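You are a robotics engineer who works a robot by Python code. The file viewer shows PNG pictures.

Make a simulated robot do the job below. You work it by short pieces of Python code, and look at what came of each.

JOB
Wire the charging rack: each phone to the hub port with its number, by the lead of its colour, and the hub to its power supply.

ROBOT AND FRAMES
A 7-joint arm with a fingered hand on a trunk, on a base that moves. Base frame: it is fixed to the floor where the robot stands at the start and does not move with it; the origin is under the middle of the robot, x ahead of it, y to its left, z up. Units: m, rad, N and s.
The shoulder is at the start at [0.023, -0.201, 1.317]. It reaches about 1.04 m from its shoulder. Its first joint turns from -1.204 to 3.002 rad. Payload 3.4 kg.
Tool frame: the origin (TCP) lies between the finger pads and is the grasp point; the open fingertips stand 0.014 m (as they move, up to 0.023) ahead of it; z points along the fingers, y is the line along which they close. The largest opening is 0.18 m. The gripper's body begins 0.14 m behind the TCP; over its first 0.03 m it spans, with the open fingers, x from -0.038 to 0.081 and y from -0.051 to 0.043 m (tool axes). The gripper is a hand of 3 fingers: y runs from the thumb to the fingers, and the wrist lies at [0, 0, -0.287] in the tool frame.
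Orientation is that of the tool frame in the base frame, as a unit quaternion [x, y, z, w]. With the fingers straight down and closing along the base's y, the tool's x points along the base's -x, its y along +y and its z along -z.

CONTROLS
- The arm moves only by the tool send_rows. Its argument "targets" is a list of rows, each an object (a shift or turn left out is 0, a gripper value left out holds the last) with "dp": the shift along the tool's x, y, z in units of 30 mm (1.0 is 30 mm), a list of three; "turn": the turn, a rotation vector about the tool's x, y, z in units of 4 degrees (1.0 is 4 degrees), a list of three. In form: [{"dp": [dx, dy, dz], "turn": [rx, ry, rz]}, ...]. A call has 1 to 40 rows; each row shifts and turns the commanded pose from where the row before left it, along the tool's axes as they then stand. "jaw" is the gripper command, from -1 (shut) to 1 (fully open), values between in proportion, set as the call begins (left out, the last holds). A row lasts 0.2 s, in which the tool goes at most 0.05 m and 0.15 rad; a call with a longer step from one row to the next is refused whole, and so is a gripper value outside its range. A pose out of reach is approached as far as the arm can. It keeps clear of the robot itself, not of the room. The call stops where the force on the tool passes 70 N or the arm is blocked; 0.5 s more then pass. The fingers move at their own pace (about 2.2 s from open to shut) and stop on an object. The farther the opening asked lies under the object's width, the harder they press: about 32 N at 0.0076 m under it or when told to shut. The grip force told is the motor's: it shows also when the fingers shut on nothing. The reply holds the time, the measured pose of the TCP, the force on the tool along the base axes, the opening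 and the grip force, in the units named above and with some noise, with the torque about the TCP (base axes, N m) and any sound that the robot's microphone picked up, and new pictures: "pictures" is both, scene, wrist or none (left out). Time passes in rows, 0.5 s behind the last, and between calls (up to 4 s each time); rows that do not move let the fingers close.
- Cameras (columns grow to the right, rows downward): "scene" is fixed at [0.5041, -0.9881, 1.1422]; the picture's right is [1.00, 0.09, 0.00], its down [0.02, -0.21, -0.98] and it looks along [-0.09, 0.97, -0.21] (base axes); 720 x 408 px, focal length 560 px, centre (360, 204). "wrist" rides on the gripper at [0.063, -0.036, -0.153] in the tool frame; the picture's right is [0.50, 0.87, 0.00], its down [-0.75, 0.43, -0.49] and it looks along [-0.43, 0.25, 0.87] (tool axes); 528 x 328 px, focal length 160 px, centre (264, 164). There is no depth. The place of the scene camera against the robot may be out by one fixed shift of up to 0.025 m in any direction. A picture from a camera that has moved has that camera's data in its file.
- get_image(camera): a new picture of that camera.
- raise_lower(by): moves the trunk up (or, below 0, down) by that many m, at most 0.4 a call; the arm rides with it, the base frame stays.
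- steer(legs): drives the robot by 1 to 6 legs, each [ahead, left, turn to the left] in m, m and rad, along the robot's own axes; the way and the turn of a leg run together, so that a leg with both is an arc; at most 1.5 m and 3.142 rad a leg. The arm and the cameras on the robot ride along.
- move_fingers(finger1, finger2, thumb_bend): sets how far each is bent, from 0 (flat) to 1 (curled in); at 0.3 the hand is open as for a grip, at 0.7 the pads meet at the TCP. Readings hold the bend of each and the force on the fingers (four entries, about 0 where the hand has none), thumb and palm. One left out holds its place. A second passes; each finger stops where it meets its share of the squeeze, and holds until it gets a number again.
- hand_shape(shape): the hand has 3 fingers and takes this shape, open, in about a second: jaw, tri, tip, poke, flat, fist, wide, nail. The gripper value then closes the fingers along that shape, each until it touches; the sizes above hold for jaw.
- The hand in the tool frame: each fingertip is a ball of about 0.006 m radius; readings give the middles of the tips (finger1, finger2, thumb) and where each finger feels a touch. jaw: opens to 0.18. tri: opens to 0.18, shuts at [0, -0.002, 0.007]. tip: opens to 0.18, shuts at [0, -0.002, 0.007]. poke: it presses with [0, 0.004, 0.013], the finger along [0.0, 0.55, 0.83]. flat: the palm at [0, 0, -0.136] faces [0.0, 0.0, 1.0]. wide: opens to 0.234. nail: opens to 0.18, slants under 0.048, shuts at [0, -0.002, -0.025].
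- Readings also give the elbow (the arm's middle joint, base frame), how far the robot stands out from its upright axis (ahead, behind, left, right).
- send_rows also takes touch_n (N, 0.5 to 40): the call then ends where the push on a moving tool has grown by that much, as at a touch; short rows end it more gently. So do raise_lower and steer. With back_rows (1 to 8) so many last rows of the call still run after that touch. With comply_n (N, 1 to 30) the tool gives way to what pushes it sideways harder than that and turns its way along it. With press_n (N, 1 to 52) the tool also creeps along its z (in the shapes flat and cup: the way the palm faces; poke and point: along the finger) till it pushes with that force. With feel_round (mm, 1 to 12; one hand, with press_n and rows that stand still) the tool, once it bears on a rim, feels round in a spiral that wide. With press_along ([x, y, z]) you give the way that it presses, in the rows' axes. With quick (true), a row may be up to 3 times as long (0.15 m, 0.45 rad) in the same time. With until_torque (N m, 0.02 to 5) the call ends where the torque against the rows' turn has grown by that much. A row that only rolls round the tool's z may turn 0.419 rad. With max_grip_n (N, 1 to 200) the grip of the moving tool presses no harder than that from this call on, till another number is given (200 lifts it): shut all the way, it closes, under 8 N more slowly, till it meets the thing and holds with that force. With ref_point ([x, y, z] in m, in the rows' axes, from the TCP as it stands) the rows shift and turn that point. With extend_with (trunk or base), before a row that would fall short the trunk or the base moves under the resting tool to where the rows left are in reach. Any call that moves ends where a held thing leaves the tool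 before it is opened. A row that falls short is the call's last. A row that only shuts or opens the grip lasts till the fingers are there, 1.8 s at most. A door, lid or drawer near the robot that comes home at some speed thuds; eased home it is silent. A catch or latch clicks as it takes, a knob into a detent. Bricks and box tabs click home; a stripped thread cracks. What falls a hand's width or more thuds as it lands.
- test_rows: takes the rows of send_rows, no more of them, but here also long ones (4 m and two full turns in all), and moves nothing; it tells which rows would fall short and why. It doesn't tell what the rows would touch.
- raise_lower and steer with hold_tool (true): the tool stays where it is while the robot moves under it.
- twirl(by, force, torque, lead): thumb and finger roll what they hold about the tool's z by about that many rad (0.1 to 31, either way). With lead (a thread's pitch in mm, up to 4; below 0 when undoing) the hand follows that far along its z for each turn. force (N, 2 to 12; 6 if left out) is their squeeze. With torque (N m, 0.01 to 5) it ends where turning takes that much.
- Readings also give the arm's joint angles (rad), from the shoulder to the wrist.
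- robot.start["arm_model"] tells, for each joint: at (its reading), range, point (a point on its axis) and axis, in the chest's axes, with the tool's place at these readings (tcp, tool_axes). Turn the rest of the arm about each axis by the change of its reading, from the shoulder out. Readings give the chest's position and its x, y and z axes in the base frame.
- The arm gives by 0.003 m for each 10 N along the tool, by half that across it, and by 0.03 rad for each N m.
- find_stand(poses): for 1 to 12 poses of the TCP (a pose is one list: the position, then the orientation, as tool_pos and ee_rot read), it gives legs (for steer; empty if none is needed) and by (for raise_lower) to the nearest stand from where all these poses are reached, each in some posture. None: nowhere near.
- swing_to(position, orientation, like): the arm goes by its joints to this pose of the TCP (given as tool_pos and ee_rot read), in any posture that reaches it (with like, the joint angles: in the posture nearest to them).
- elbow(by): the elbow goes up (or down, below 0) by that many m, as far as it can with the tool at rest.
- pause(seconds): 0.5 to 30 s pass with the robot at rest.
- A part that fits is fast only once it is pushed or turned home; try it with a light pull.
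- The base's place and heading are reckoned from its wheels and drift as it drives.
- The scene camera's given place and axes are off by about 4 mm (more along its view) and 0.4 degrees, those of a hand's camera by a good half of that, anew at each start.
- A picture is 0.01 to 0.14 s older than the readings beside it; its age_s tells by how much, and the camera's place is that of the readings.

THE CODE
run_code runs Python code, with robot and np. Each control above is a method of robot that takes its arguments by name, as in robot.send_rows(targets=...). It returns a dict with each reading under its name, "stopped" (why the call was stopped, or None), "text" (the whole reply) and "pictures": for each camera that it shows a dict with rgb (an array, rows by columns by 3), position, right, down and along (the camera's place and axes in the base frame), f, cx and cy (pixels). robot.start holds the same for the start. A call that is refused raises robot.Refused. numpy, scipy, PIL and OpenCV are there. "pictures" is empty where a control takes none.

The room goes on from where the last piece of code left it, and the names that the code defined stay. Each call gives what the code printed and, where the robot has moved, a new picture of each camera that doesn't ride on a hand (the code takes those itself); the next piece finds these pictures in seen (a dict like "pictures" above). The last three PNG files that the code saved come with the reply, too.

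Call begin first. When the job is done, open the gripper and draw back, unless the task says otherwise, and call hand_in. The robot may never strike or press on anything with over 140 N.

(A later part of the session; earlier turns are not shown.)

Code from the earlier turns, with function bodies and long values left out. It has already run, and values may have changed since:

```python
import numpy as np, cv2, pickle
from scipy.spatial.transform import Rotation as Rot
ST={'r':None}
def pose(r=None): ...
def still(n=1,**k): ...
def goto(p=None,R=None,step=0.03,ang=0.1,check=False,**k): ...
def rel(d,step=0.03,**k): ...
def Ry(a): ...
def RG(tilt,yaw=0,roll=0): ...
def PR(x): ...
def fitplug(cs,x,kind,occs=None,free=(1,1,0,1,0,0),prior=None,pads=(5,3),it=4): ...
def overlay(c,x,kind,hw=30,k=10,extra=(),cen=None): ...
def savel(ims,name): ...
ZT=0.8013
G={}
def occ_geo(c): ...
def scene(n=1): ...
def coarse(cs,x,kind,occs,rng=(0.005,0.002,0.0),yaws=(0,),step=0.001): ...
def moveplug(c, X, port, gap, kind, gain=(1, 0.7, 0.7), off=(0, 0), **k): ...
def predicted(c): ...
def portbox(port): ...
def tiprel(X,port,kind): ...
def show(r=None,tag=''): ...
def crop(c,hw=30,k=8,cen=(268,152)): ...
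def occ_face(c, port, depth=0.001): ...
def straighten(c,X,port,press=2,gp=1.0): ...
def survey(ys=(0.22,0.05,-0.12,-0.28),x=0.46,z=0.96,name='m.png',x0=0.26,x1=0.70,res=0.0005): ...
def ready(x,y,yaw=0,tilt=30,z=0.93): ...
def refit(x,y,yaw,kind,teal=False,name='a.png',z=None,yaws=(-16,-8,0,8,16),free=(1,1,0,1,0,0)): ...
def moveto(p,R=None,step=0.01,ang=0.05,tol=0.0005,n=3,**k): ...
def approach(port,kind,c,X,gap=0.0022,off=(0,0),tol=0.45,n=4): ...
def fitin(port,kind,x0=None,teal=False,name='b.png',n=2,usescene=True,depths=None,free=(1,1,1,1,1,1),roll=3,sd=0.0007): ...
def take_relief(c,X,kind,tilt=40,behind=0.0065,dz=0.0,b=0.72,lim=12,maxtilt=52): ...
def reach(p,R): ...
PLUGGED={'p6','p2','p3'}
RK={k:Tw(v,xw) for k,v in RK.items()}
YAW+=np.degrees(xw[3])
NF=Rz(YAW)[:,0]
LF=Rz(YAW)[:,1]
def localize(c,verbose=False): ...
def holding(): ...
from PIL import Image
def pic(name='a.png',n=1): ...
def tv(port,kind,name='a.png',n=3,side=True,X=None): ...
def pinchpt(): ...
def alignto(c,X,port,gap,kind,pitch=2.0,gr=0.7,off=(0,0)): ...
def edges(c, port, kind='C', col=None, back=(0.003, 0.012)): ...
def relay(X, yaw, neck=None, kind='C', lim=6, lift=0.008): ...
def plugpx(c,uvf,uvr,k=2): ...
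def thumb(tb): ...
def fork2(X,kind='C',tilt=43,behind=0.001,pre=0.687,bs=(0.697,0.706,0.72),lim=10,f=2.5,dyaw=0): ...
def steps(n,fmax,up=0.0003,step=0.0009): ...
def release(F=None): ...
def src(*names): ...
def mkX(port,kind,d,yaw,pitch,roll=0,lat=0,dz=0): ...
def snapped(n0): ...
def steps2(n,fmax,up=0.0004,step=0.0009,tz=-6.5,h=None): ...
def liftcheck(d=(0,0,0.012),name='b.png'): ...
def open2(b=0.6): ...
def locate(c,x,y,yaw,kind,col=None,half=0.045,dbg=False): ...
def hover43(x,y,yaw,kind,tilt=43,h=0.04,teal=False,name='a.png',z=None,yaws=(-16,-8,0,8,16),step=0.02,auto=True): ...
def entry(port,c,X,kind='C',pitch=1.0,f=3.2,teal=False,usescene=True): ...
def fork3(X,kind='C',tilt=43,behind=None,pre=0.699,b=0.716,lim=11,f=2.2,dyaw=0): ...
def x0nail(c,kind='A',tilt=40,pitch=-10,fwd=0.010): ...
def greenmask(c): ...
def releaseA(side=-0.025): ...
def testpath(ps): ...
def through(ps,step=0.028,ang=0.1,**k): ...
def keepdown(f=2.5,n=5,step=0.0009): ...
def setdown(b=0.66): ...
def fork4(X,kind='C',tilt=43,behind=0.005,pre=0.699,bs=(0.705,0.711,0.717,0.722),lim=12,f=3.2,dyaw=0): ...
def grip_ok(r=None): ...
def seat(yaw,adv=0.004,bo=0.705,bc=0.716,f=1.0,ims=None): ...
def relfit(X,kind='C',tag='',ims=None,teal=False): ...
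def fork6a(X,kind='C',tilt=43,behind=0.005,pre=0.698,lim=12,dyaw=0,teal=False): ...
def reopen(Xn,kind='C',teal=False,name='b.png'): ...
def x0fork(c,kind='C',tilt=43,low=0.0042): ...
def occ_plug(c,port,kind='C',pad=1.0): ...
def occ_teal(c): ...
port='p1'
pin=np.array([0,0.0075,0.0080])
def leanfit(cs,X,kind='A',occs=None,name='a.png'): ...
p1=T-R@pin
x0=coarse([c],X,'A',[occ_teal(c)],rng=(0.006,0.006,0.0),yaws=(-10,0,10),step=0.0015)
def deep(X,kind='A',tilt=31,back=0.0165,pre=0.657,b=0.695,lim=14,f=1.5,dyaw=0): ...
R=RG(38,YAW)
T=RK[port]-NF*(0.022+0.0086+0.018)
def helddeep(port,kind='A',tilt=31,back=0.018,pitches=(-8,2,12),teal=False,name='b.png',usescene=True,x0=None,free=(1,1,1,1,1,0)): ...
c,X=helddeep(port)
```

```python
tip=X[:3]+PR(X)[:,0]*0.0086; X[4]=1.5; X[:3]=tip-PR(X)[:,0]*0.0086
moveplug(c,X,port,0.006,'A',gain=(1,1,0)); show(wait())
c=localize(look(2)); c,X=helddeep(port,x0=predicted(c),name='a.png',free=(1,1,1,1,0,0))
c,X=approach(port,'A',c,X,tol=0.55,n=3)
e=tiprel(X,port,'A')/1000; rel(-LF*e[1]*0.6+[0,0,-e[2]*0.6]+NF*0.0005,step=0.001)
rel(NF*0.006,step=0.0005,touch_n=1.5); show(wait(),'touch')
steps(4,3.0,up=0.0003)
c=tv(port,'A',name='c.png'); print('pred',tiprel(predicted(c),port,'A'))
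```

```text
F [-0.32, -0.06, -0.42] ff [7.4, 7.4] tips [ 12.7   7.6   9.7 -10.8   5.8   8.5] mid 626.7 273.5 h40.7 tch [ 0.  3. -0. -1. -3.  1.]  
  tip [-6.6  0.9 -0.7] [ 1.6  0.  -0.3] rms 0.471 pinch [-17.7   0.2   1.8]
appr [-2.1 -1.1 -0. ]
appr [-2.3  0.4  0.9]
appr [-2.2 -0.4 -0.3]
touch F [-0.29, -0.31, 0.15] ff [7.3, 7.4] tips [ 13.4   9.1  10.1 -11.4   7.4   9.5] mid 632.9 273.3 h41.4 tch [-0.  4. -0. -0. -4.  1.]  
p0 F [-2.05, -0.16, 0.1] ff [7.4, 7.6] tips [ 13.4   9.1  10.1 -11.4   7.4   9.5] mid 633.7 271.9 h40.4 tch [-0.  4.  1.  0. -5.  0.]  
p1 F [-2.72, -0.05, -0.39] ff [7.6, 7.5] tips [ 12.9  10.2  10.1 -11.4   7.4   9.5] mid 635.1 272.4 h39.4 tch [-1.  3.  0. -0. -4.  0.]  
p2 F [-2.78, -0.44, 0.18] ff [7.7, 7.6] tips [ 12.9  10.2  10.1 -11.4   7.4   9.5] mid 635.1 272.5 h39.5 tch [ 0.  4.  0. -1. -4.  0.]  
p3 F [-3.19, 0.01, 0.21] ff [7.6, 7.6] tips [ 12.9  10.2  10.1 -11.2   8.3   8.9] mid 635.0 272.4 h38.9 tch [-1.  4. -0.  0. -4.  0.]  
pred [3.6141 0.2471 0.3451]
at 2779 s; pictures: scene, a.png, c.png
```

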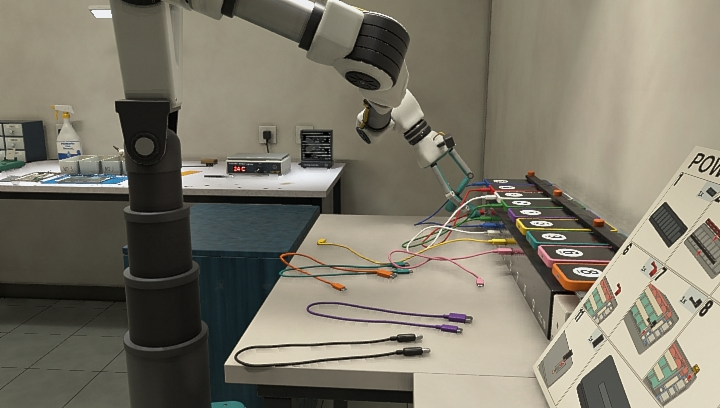

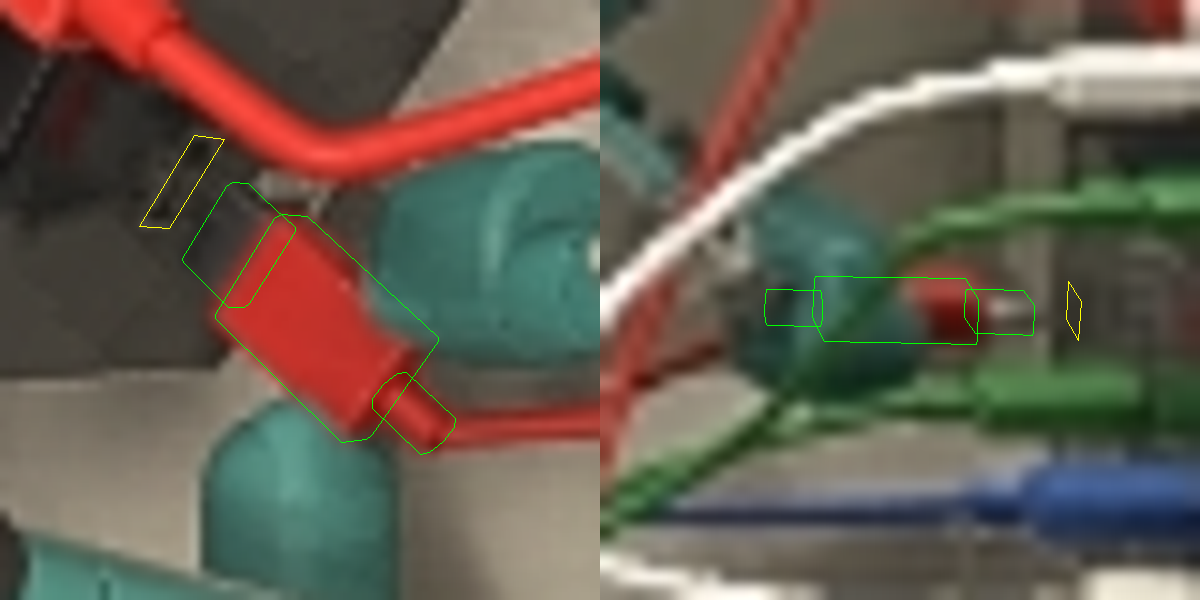

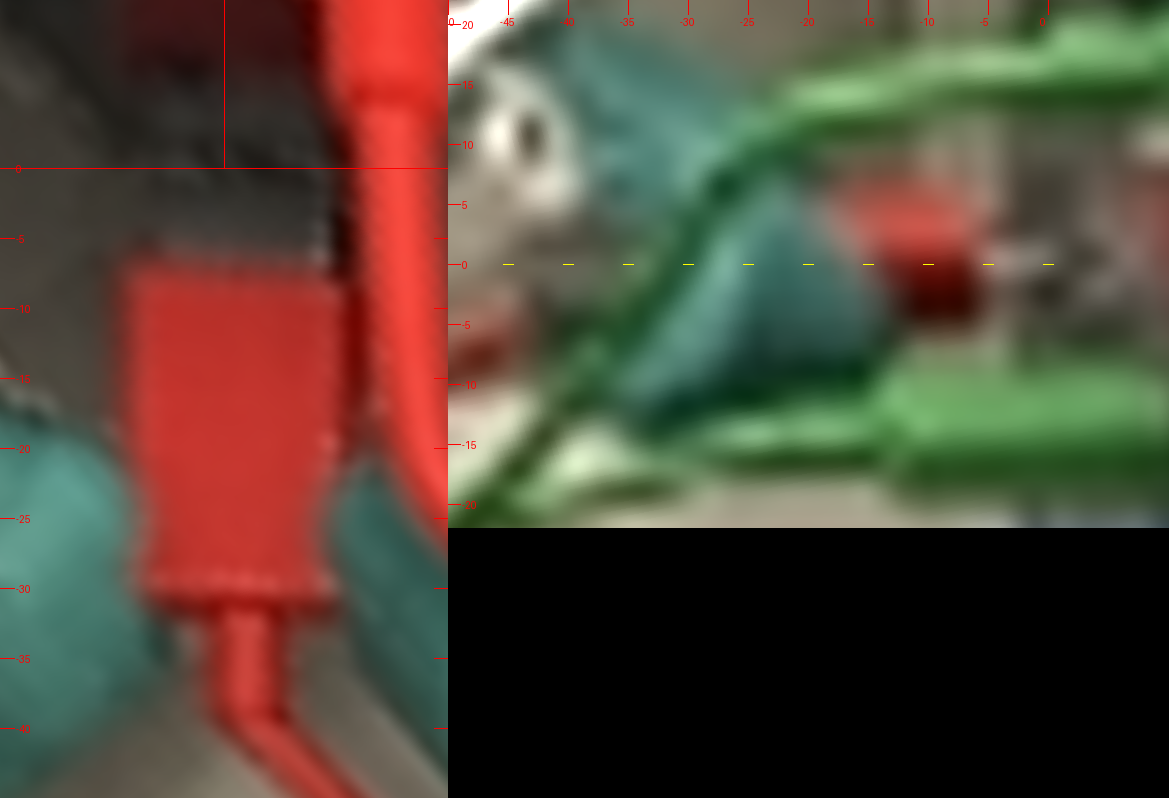

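```python
rel(LF*0.0008,step=0.001)
ok=steps2(8,7.0,up=0.0002,h=RK[port][2]+0.0005,step=0.001,tz=-5)
c=tv(port,'A',name='c.png'); print('pred',tiprel(predicted(c),port,'A'))
```

```text
q0 F [-4.24, -0.62, 0.48] ff [8.0, 7.4] tips [ 13.   10.8  10.3 -11.2   8.3   8.9] mid 635.3 273.2 h39.4 tch [-0.  4.  0. -1. -5. -1.]  
q1 F [-4.3, -0.74, 0.08] ff [8.2, 7.1] tips [ 13.   10.8  10.3 -10.3   9.3   8.9] mid 635.6 272.9 h40.5 tch [-1.  3.  1.  1. -4.  0.]  
q2 F [-6.01, -0.48, 0.41] ff [8.1, 7.3] tips [ 12.8  11.5  10.5 -10.3   9.3   8.9] mid 637.1 274.0 h40.3 tch [ 0.  4.  1.  0. -4. -0.]  
q3 F [-5.9, -0.89, -0.04] ff [8.1, 7.3] tips [ 12.8  11.5  10.5 -10.3   9.3   8.9] mid 637.1 274.0 h40.2 tch [-0.  4.  1. -0. -4.  0.]  
q4 F [-6.88, -0.63, 0.09] ff [8.0, 7.4] tips [ 12.8  13.   10.4 -11.3  10.1   9.2] mid 635.1 273.5 h39.7 tch [ 0.  4.  1.  1. -4. -0.]  
q5 F [-6.46, -0.38, 0.89] ff [7.9, 7.3] tips [ 12.8  13.   10.4 -11.3  10.1   9.2] mid 637.7 273.9 h39.3 tch [ 0.  4.  1. -0. -4.  0.]  
q6 F [-6.93, -0.05, 0.23] ff [8.2, 7.4] tips [ 12.8  13.   10.4 -11.3  10.1   9.2] mid 638.5 275.2 h40.2 tch [ 0.  4.  1. -0. -5. -0.]  
q7 F [-7.24, -0.19, 0.81] ff [8.2, 7.3] tips [ 12.8  13.   10.4 -11.3  10.1   9.2] mid 638.6 274.7 h40.8 tch [ 0.  3.  1. -1. -4. -0.]  
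pred [9.3882 2.4025 2.8757]
at 2787 s; pictures: scene, c.png
```

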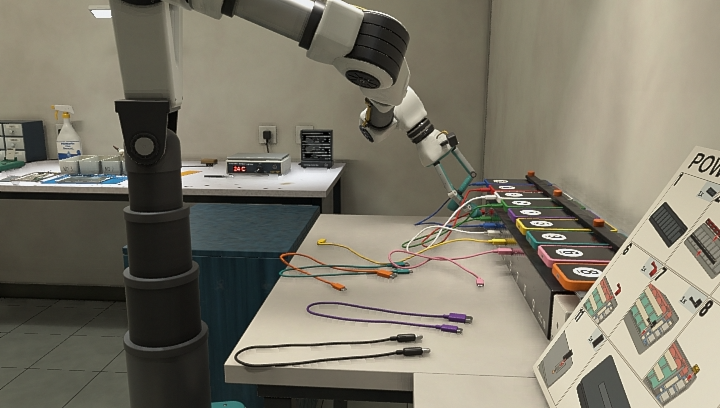

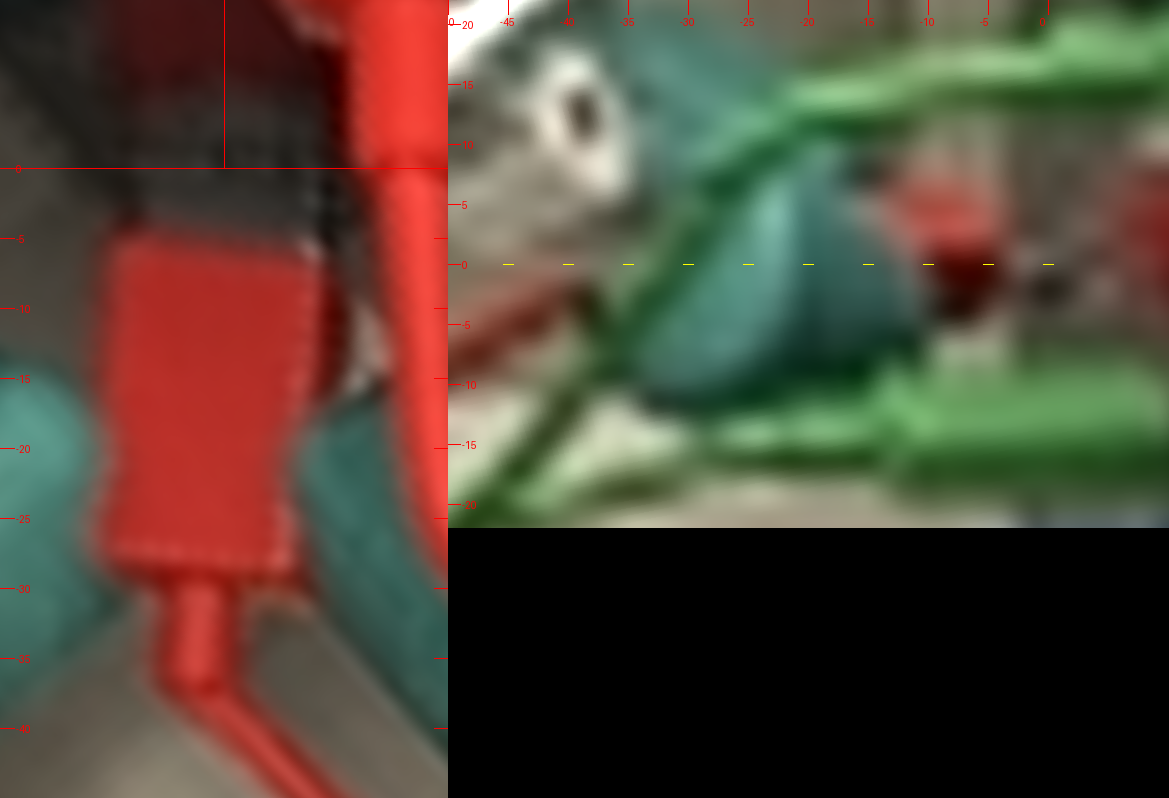

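```python
rel(-LF*0.0018,step=0.0009,max_grip_n=20); open2(0.705); show(wait(),'tight')
ok=steps2(10,13,up=0.0002,h=RK[port][2]+0.0003,step=0.0012,tz=-5)
c=tv(port,'A',name='c.png')
```

```text
tight F [-1.44, -0.1, -0.04] ff [2.5, 0.1] tips [ 10.9  -0.4   7.8 -10.3  -1.7   7.6] mid 649.9 272.2 h50.2 tch [ 2.  3. -7. nan nan nan]  
q0 F [-3.74, -0.79, -0.35] ff [4.4, 0.0] tips [ 5.1 -5.8  5.5 -4.4 -6.2  5.2] mid 653.5 273.6 h54.4 tch [ 5.  1. -1. nan nan nan]
at 2790 s; pictures: scene, c.png
```

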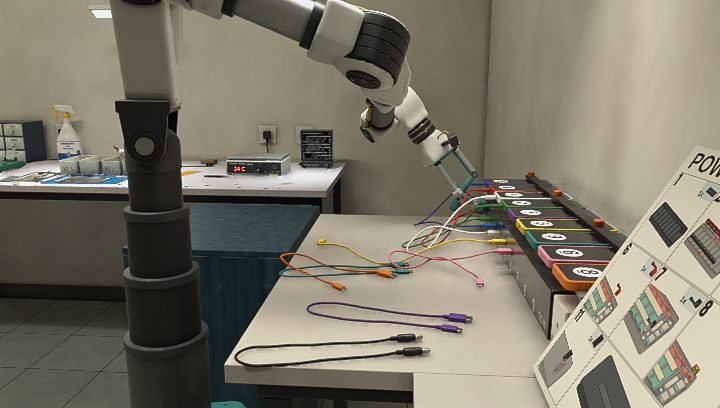

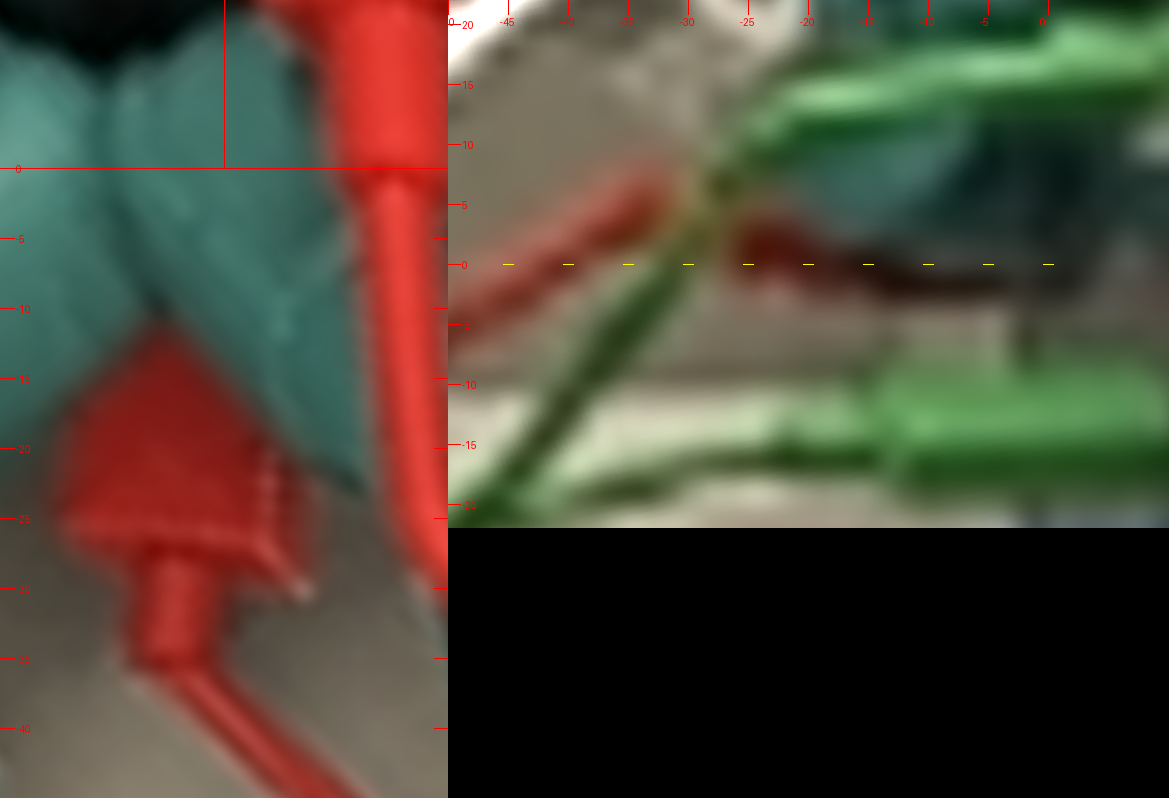

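```python
rel([-0.006,0,0.003],step=0.003); open2(0.655); rel([-0.022,0,0.002],step=0.005); still(1); show(wait())
c,X=fitin(port,'A',mkX(port,'A',0.003,-3,4),depths=[0.002,0.003,0.004],sd=0.001)
c=tv(port,'A',name='c.png')
```

```text
F [0.16, -0.78, -0.08] ff [0.0, 0.1] tips [ 14.7   8.6   6.7 -15.9   8.9   6.5] mid 615.6 273.3 h49.5 tch [nan nan nan nan nan nan]  
fit [-5.1 -4.1  2.7] rms 0.54 tip [ 2.3 -0.2  0.2]
at 2795 s; pictures: scene, b.png, c.png
```

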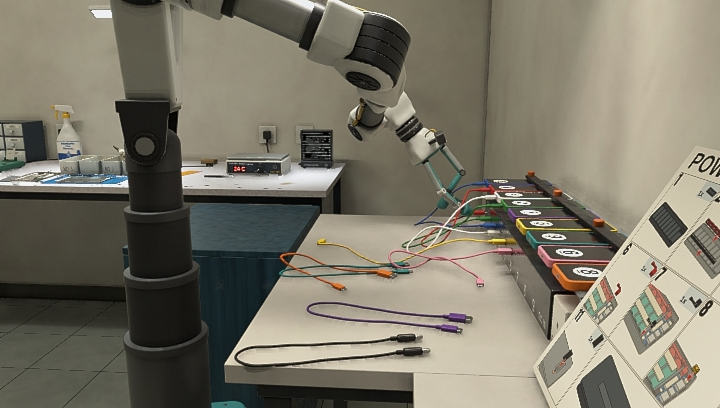

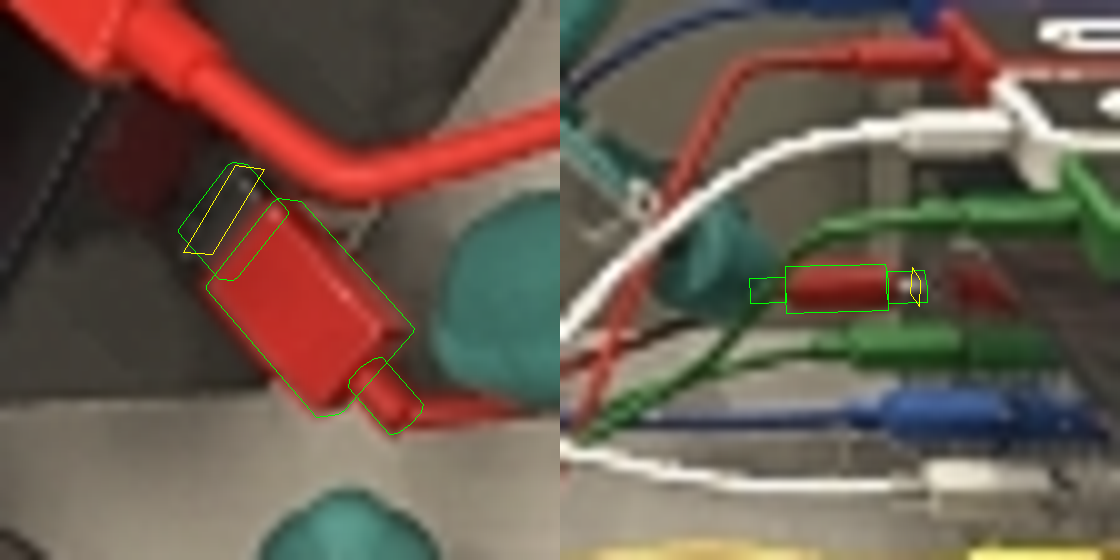

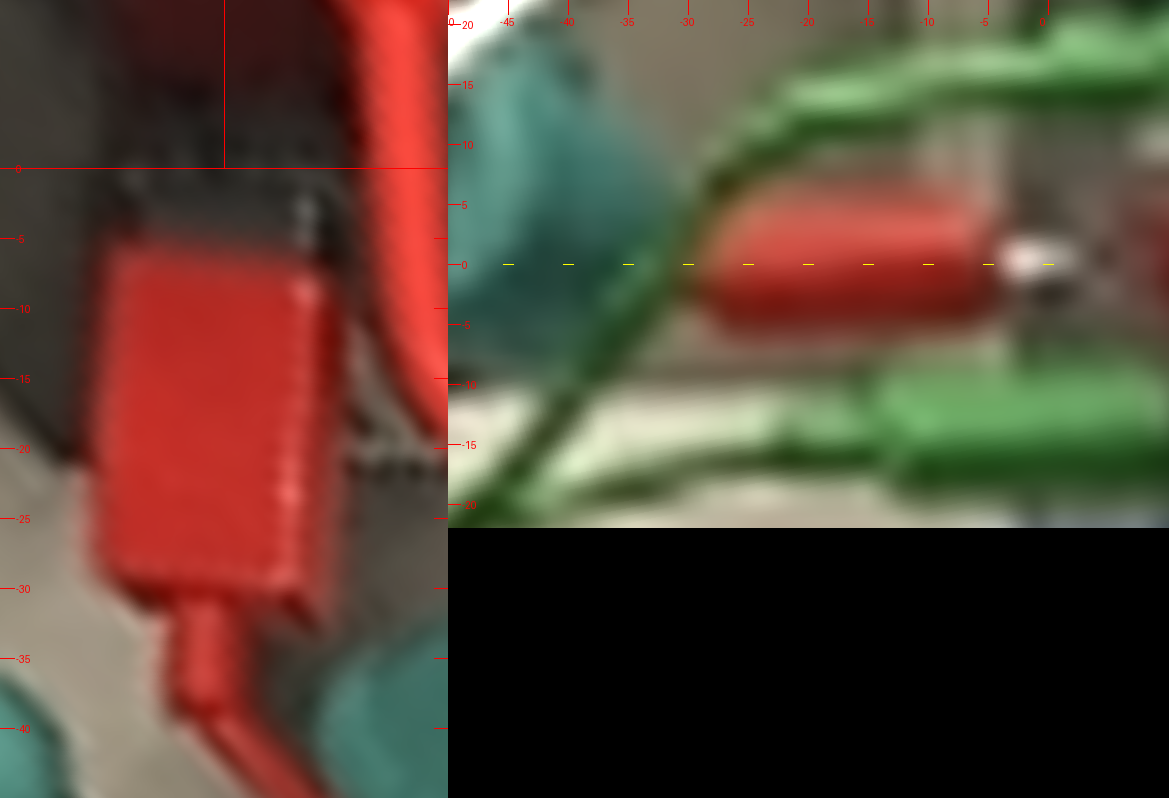

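```python
take_relief(c,X,'A',tilt=40,dz=-0.001,maxtilt=57,behind=0.0062)
c,X=fitin(port,'A',X,sd=0.001,roll=4)
if min(ST['r']['finger forces'][:2])>2:
    straighten(c,X,port,press=3)
    ok=steps2(6,7.5,up=0.0003,h=RK[port][2]+0.0003,step=0.001)
c=tv(port,'A',name='c.png')
```

```text
relief F [-1.44, 0.33, 0.09] ff [5.9, 5.9] tips [ 7.   3.8  5.7 -7.6  4.3  6.4] mid 622.9 276.9 h36.4 tch [ 1.  5. -0.  0. -4.  0.]  
fit [-4.7 -2.4  3.1] rms 0.53 tip [ 2.2 -0.2  0.1]
straight F [-2.88, 0.5, 0.0] ff [6.0, 6.5] tips [ 6.9  6.6  6.2 -6.9  4.8  6.7] mid 624.5 272.1 h38.6 tch [ 1.  4.  1.  1. -3. -0.]  
q0 F [-3.69, 0.28, -0.09] ff [6.5, 6.8] tips [ 6.9  6.6  6.2 -6.7  4.6  6. ] mid 624.2 273.1 h39.7 tch [ 2.  4. -1.  1. -3. -2.]  
q1 F [-4.38, 0.04, 0.17] ff [6.8, 6.9] tips [ 7.4  6.5  5.5 -6.7  4.6  6. ] mid 624.2 272.8 h40.3 tch [ 2.  4. -1.  2. -3. -2.]  
q2 F [-5.57, -0.24, -0.06] ff [6.9, 6.7] tips [ 6.3  7.4  5.4 -7.6  5.7  6.4] mid 624.1 274.1 h39.5 tch [ 2.  3. -2.  1. -3. -1.]  
q3 F [-5.73, 0.31, -0.22] ff [7.3, 6.9] tips [ 4.9  8.1  6.4 -7.6  5.7  6.4] mid 624.7 274.3 h40.3 tch [ 2.  1. -0.  1. -3. -2.]  
q4 F [-6.78, 0.41, -0.18] ff [6.5, 7.3] tips [ 4.9  8.1  6.4 -7.6  5.7  6.4] mid 626.1 274.8 h38.8 tch [ 1.  3. -2.  1. -2. -2.]  
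q5 F [-7.3, 0.29, -0.46] ff [6.7, 7.6] tips [ 5.   9.   5.9 -7.6  5.7  6.4] mid 626.1 274.5 h39.2 tch [ 2.  2. -1.  2. -1. -2.]
at 2808 s; pictures: scene, b.png, c.png
```

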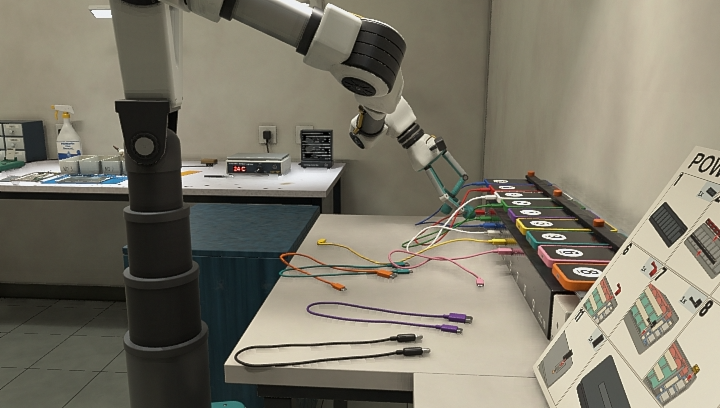

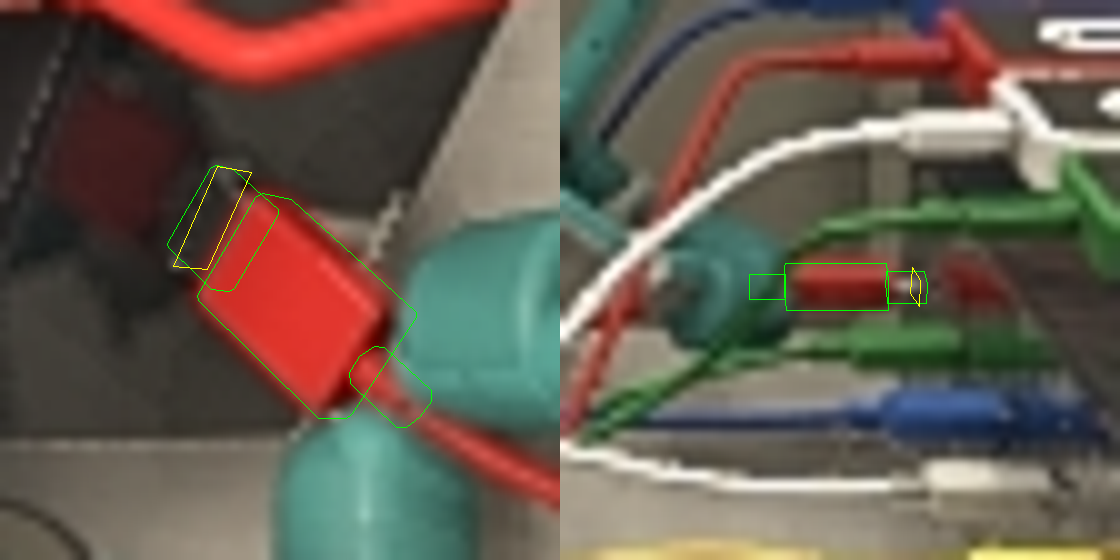

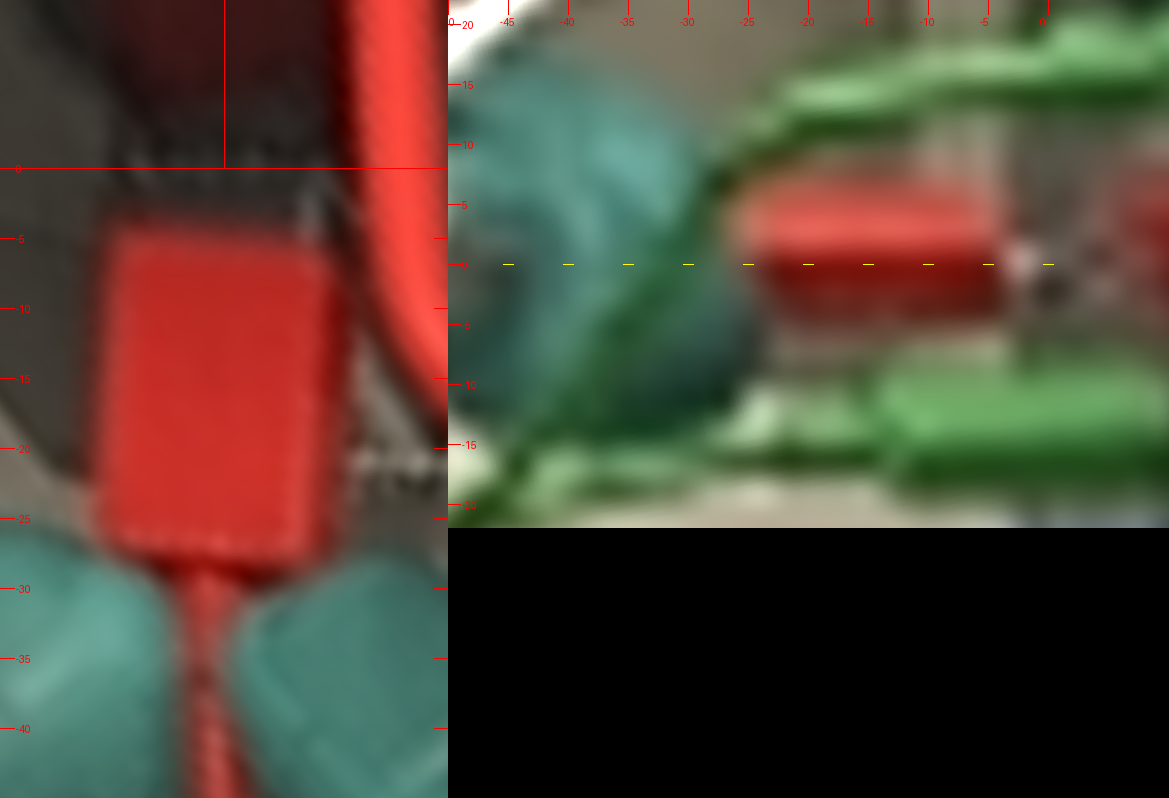

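```python
rel(-LF*0.0016,step=0.0008)
ok=steps2(12,13,up=0.0003,h=RK[port][2]+0.0003,step=0.001)
c=tv(port,'A',name='c.png')
```

```text
q0 F [-7.23, 0.6, -0.08] ff [5.2, 6.8] tips [ 5.1  8.6  6.  -8.6  8.8  7.8] mid 626.9 273.2 h39.1 tch [ 1.  2. -3.  3. -1. -1.]  
q1 F [-7.54, 0.84, 0.09] ff [5.9, 7.2] tips [ 4.9 10.7  6.3 -8.6  8.8  7.8] mid 625.5 273.8 h39.9 tch [ 4.  2. -1.  2. -2. -1.]  
q2 F [-8.73, 0.18, -0.29] ff [6.5, 7.8] tips [ 4.9 10.7  6.3 -8.6  8.8  7.8] mid 625.8 273.5 h38.8 tch [ 4.  2. -2.  2. -2. -1.]  
q3 F [-8.89, 0.36, -0.48] ff [7.3, 8.2] tips [ 5.  10.5  5.9 -8.6  8.8  7.8] mid 626.2 273.3 h39.6 tch [ 5.  1. -3.  2. -2. -1.]  
q4 F [-10.15, 0.61, -0.33] ff [7.6, 8.3] tips [ 5.  10.5  5.9 -9.   9.4  6.7] mid 626.5 275.1 h40.6 tch [ 4.  1. -3.  3. -1. -2.]  
q5 F [-10.91, 0.18, -0.76] ff [8.0, 8.5] tips [ 4.6 10.8  6.1 -9.   9.4  6.7] mid 627.5 275.3 h40.7 tch [ 4.  0. -3.  2. -1. -2.]  
q6 F [-9.82, 0.18, -0.36] ff [6.7, 6.8] tips [  4.6  10.8   6.1 -10.6   9.9   6.7] mid 629.2 274.5 h39.4 tch [ 3.  1. -4.  3. -2. -2.]  
q7 F [-9.94, -0.14, -0.28] ff [7.3, 6.8] tips [  4.7  13.    5.8 -10.6   9.9   6.7] mid 628.2 274.5 h39.3 tch [ 5.  1. -4.  2. -3. -3.]  
   >> heard: snap
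q8 F [-9.49, 0.18, -0.55] ff [6.9, 7.0] tips [  4.7  13.    5.8 -10.6   9.9   6.7] mid 630.2 275.1 h40.9 tch [ 5.  0. -3.  2. -3. -3.]  
SNAP
at 2818 s; pictures: scene, c.png
```

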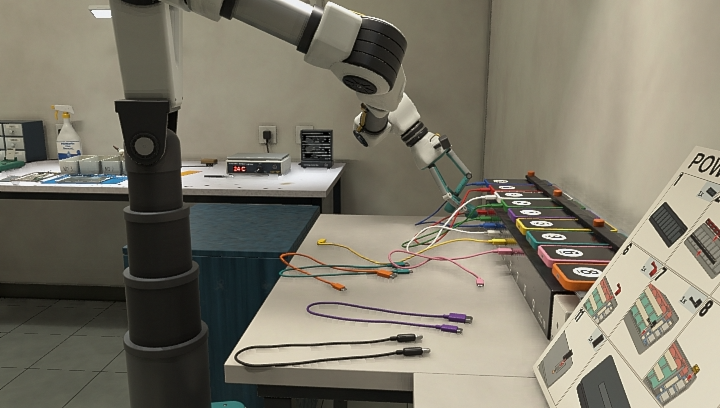

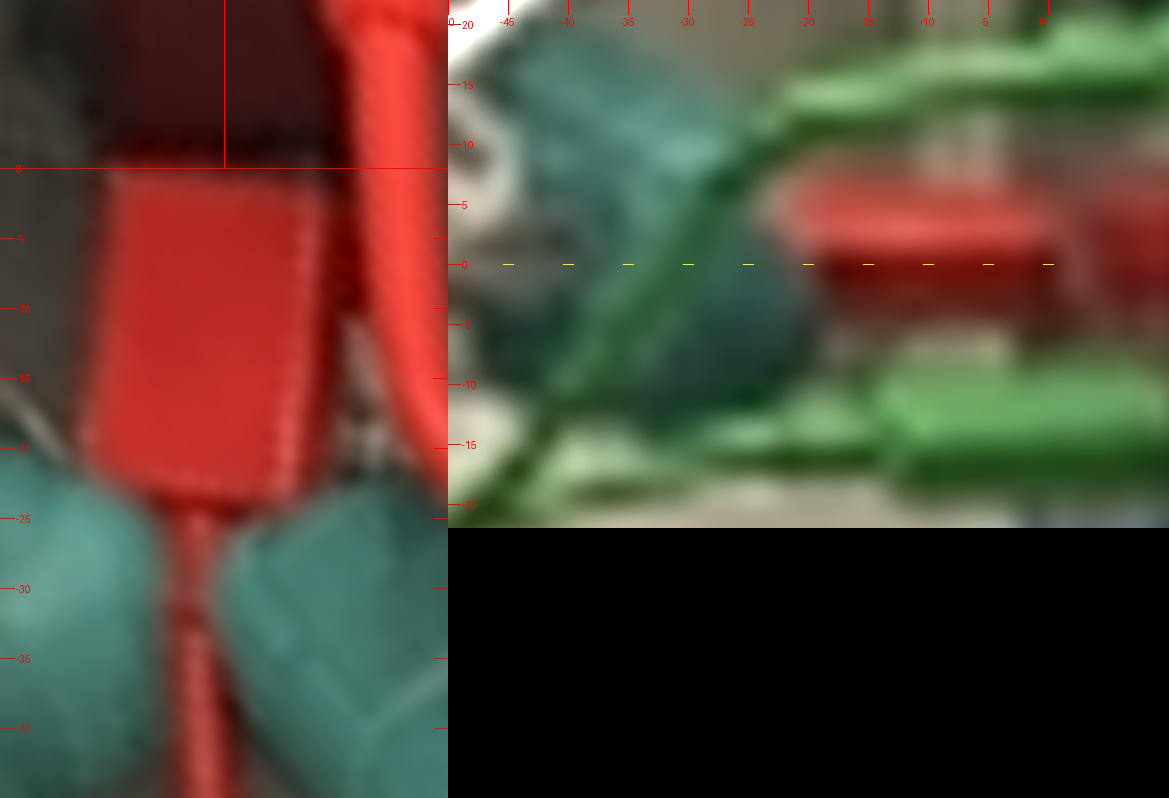

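```python
rel(-LF*0.0018,step=0.002);show(wait(),'sq')
steps2(2,10.8,up=0.0004)
releaseA();PLUGGED.add('p1')
c=tv('p1','A');print(pose())
```

```text
sq F [-8.68, 0.44, -0.76] ff [5.8, 7.6] tips [  3.8  11.9   5.7 -10.6   9.9   6.7] mid 631.4 275.0 h41.4 tch [ 4.  1. -3.  3. -1. -3.]  
q0 F [-9.83, 0.13, -0.3] ff [6.6, 8.2] tips [ 3.8 11.9  5.7 -9.4 10.7  7.4] mid 630.3 272.7 h40.5 tch [ 5. -0. -2.  3.  0. -2.]  
q1 F [-10.78, -0.95, -0.53] ff [7.6, 8.5] tips [  3.8  11.9   5.7 -11.2  10.8   6.8] mid 630.5 273.5 h40.8 tch [ 5.  0. -4.  4. -2. -3.]  
eased F [-3.78, -0.03, -0.15] ff [4.5, 5.7] tips [  3.8   8.2   6.  -12.1   8.2   6.9] mid 631.9 273.4 h42.6 tch [ 3.  2. -3.  2. -3. -1.]  
(array([0.6333, 0.2691, 0.8676]), array([[ 0.0098, -0.7449,  0.6671],
       [-1.    , -0.0087,  0.0049],
       [ 0.0022, -0.6671, -0.745 ]]))
at 2825 s; pictures: scene, a.png
```

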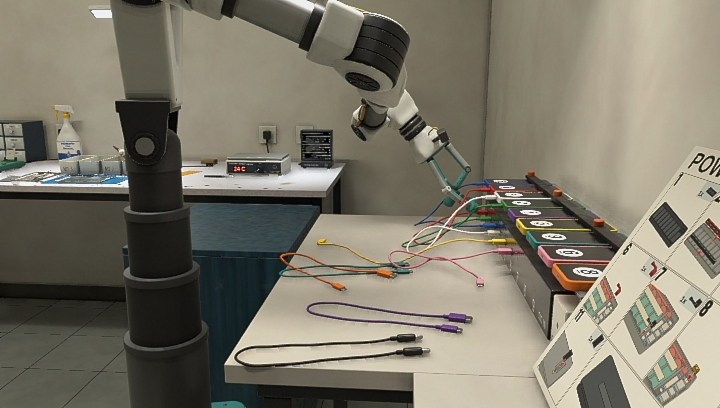

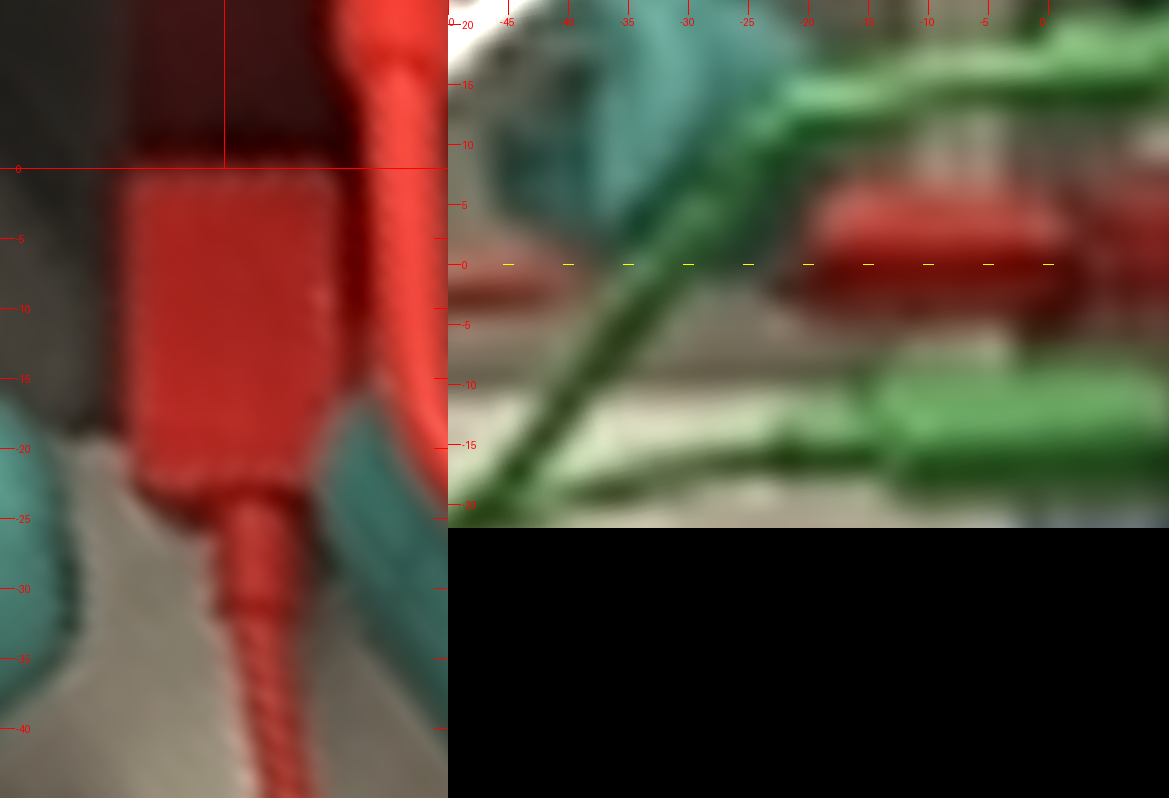

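```python
G['mask']=[]
rel([-0.02,0,0.004],step=0.006);show(wait(),'b1')
rel([-0.03,0,0.012],step=0.008);show(wait(),'b2')
c=look(2);Image.fromarray(c['rgb'].astype('uint8')).resize((1056,656)).save('a.png')
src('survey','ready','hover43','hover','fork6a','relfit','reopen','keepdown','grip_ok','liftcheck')
```

```text
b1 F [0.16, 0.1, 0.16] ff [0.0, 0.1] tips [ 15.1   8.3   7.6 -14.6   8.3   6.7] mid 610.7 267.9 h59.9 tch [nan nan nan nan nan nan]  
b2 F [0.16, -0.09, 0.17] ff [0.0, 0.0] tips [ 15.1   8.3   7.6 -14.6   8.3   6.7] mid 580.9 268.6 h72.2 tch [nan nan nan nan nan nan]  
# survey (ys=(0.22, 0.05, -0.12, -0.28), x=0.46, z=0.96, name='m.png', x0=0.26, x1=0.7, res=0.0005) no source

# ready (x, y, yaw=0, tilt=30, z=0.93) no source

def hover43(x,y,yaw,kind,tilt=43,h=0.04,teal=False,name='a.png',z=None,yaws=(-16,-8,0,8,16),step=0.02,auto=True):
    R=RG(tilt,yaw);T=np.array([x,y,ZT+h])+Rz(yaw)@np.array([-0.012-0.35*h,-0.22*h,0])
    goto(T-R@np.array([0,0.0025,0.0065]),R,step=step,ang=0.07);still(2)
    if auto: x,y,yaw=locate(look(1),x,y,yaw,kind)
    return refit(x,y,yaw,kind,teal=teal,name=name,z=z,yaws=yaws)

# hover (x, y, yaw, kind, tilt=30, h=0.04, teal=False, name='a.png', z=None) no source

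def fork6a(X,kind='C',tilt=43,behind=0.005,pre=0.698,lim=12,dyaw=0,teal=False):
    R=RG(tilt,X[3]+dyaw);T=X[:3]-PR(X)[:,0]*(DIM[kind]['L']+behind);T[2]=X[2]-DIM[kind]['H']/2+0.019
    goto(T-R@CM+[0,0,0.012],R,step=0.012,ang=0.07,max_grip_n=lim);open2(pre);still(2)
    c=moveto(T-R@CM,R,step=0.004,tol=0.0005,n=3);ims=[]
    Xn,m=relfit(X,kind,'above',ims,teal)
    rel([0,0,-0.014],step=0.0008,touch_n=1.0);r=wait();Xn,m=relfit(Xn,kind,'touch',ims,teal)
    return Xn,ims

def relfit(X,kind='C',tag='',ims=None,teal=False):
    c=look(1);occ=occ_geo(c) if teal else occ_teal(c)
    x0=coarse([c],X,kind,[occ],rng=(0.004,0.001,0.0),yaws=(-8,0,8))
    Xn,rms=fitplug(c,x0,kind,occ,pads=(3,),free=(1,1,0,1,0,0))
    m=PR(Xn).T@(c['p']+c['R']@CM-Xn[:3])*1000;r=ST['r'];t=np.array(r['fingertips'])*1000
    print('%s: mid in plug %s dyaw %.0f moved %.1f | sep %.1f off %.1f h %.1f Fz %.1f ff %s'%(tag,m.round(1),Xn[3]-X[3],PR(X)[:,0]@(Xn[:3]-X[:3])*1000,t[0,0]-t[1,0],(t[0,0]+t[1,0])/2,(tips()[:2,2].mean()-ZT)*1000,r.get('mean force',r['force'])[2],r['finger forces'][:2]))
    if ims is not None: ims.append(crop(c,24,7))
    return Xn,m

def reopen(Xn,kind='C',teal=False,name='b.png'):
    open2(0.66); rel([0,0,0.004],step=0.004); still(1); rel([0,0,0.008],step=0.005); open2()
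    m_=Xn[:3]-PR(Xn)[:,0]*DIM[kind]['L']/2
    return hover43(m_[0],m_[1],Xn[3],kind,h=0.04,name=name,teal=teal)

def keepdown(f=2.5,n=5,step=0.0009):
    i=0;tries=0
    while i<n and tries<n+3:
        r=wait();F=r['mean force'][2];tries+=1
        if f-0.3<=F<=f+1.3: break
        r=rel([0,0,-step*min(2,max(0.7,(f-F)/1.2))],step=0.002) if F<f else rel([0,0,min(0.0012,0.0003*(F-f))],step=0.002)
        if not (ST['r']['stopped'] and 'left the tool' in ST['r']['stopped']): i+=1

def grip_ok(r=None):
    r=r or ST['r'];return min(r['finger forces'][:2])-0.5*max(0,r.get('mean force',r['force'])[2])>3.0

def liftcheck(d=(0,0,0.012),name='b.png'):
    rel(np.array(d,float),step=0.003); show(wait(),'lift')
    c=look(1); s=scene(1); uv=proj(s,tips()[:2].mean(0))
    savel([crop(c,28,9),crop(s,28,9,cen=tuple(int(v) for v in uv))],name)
at 2829 s; pictures: scene, a.png
```

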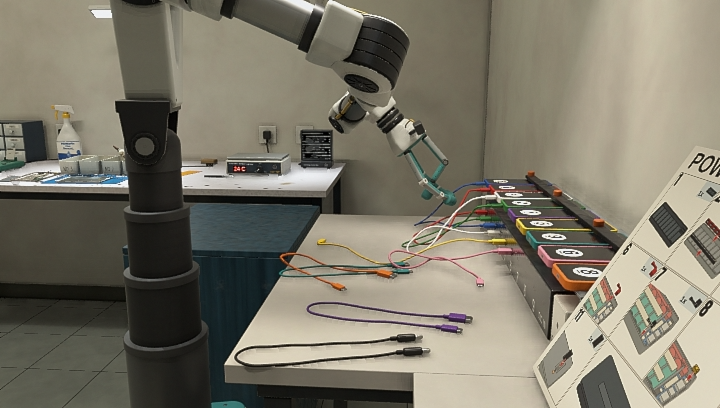

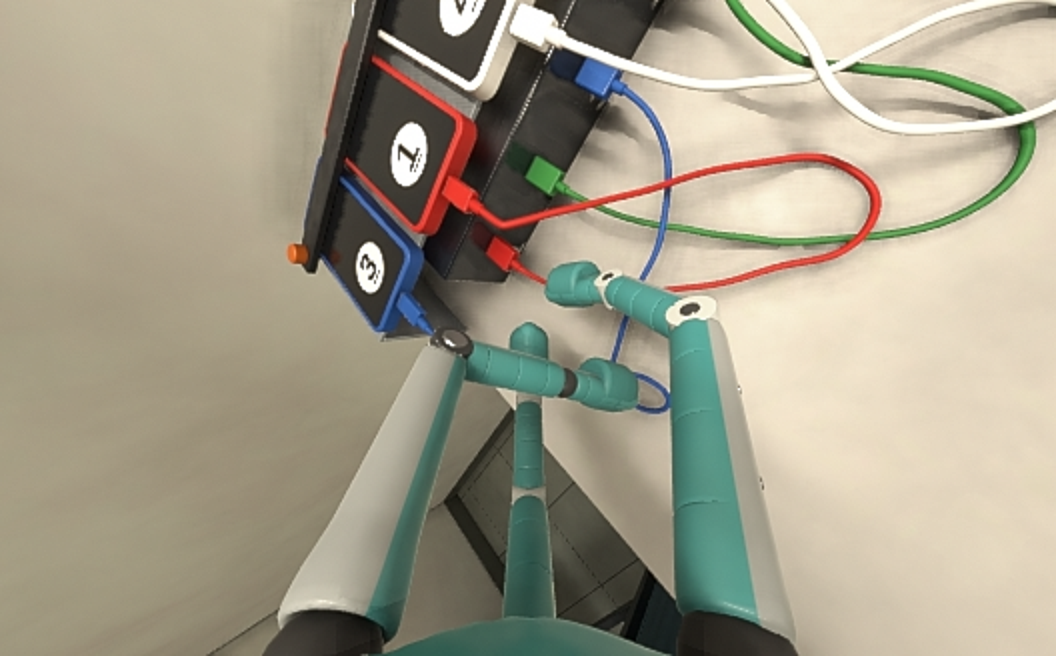

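```python
rel([-0.03,0,0.05],step=0.015);show(wait(),'up')
rel([-0.04,0,0.06],step=0.02);print(pose()[0],ST['r']['elbow'])
import inspect
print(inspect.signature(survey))
survey(ys=(0.2,0.03,-0.12,-0.28),x=0.46,z=1.0)
```

```text
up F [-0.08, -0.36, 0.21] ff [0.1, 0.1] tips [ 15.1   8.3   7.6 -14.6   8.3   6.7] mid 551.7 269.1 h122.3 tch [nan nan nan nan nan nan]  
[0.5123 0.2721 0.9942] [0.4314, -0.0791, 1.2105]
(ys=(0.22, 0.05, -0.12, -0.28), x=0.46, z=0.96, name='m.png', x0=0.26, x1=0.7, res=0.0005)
at 2846 s; pictures: scene, m.png
```

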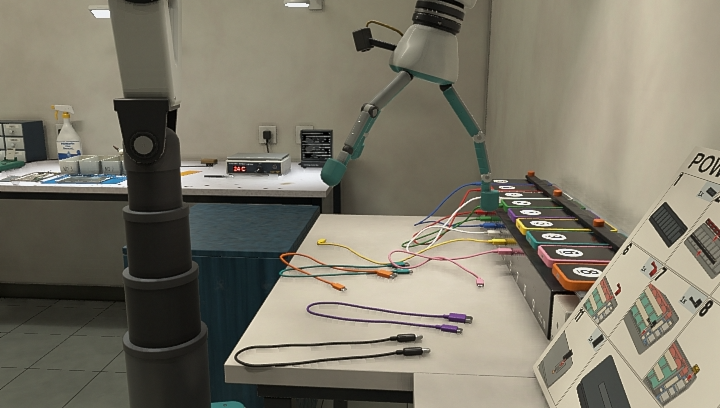

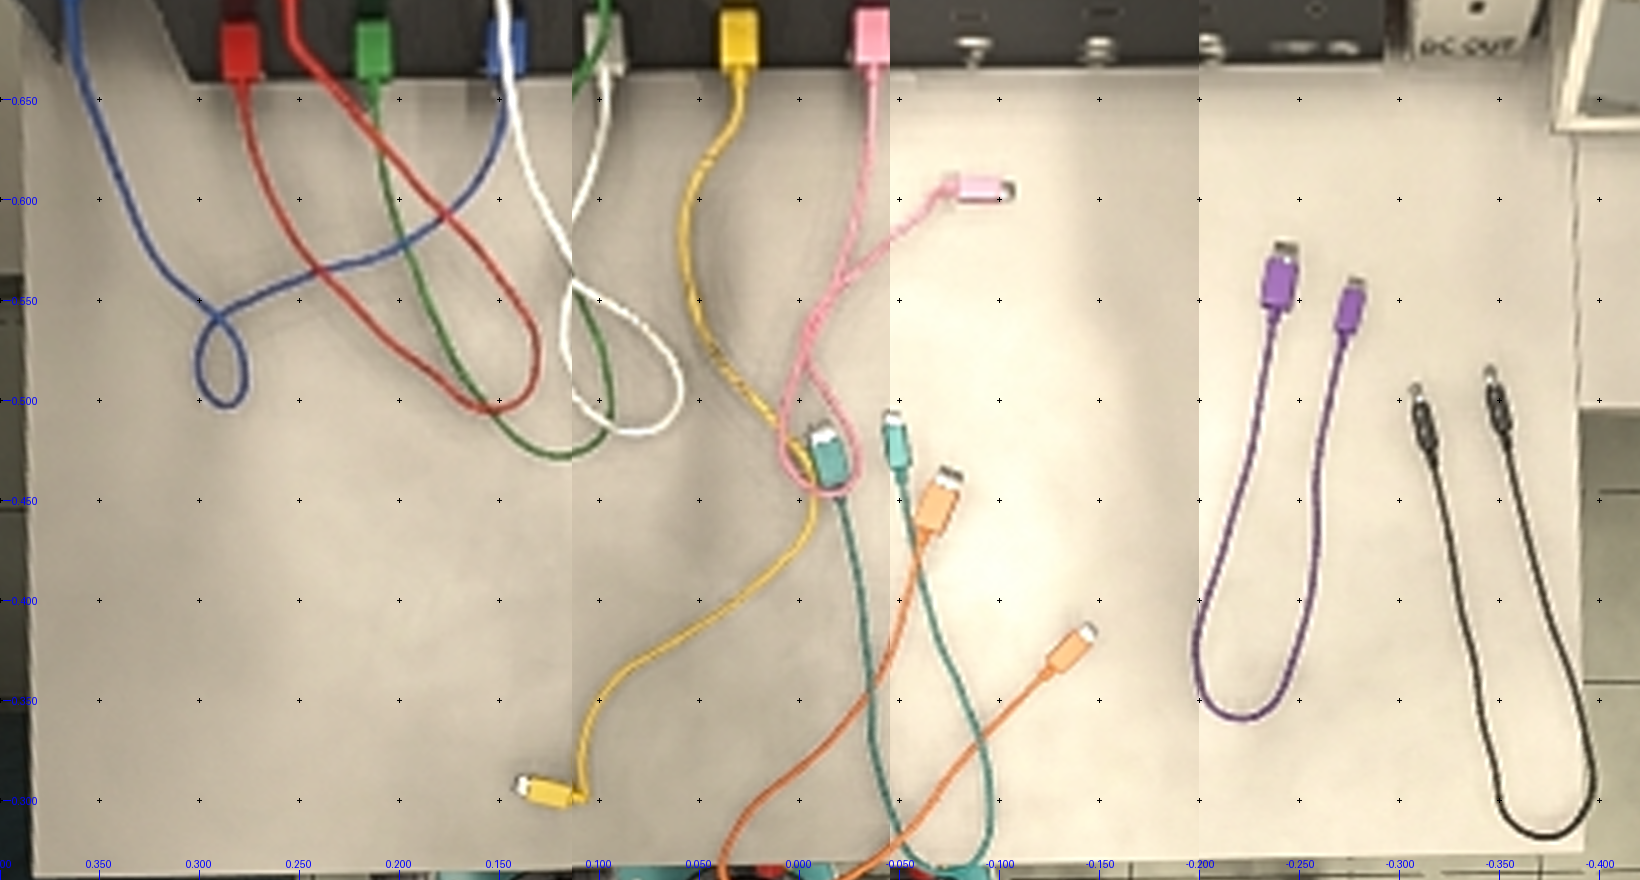

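```python
G['col']='pink'
ready(0.52,-0.16,yaw=50,tilt=30,z=0.95)
R=RG(30,62);T=np.array([0.590,-0.112,ZT+0.05])
print(reach(T,R))
goto(T,R,step=0.012,ang=0.06);still(2)
x,y,yw=locate(look(1),0.605,-0.088,-95,'C')
X=refit(x,y,yw,'C');print(ST['r']['bend'],ST['r']['fingertips'])
c=look(1);Image.fromarray(c['rgb'].astype('uint8')).resize((1056,656)).save('b.png')
```

```text
every row is in reach
blob [ 0.6058 -0.0851] -90.3 area 1.63
plug [  0.6051  -0.0995   0.8042 -92.7171   0.       0.    ] rms 0.31 mid [ 0.6055 -0.0894  0.8042] joints [1.689, 1.208, -2.337, 2.035, 1.166, -0.45, -2.985]
[0.6, 0.6, 1.0] [[0.0245, 0.0146, 0.0067], [-0.0254, 0.0136, 0.0071], [0.0008, 0.0539, -0.038]]
at 2861 s; pictures: scene, a.png, b.png
```

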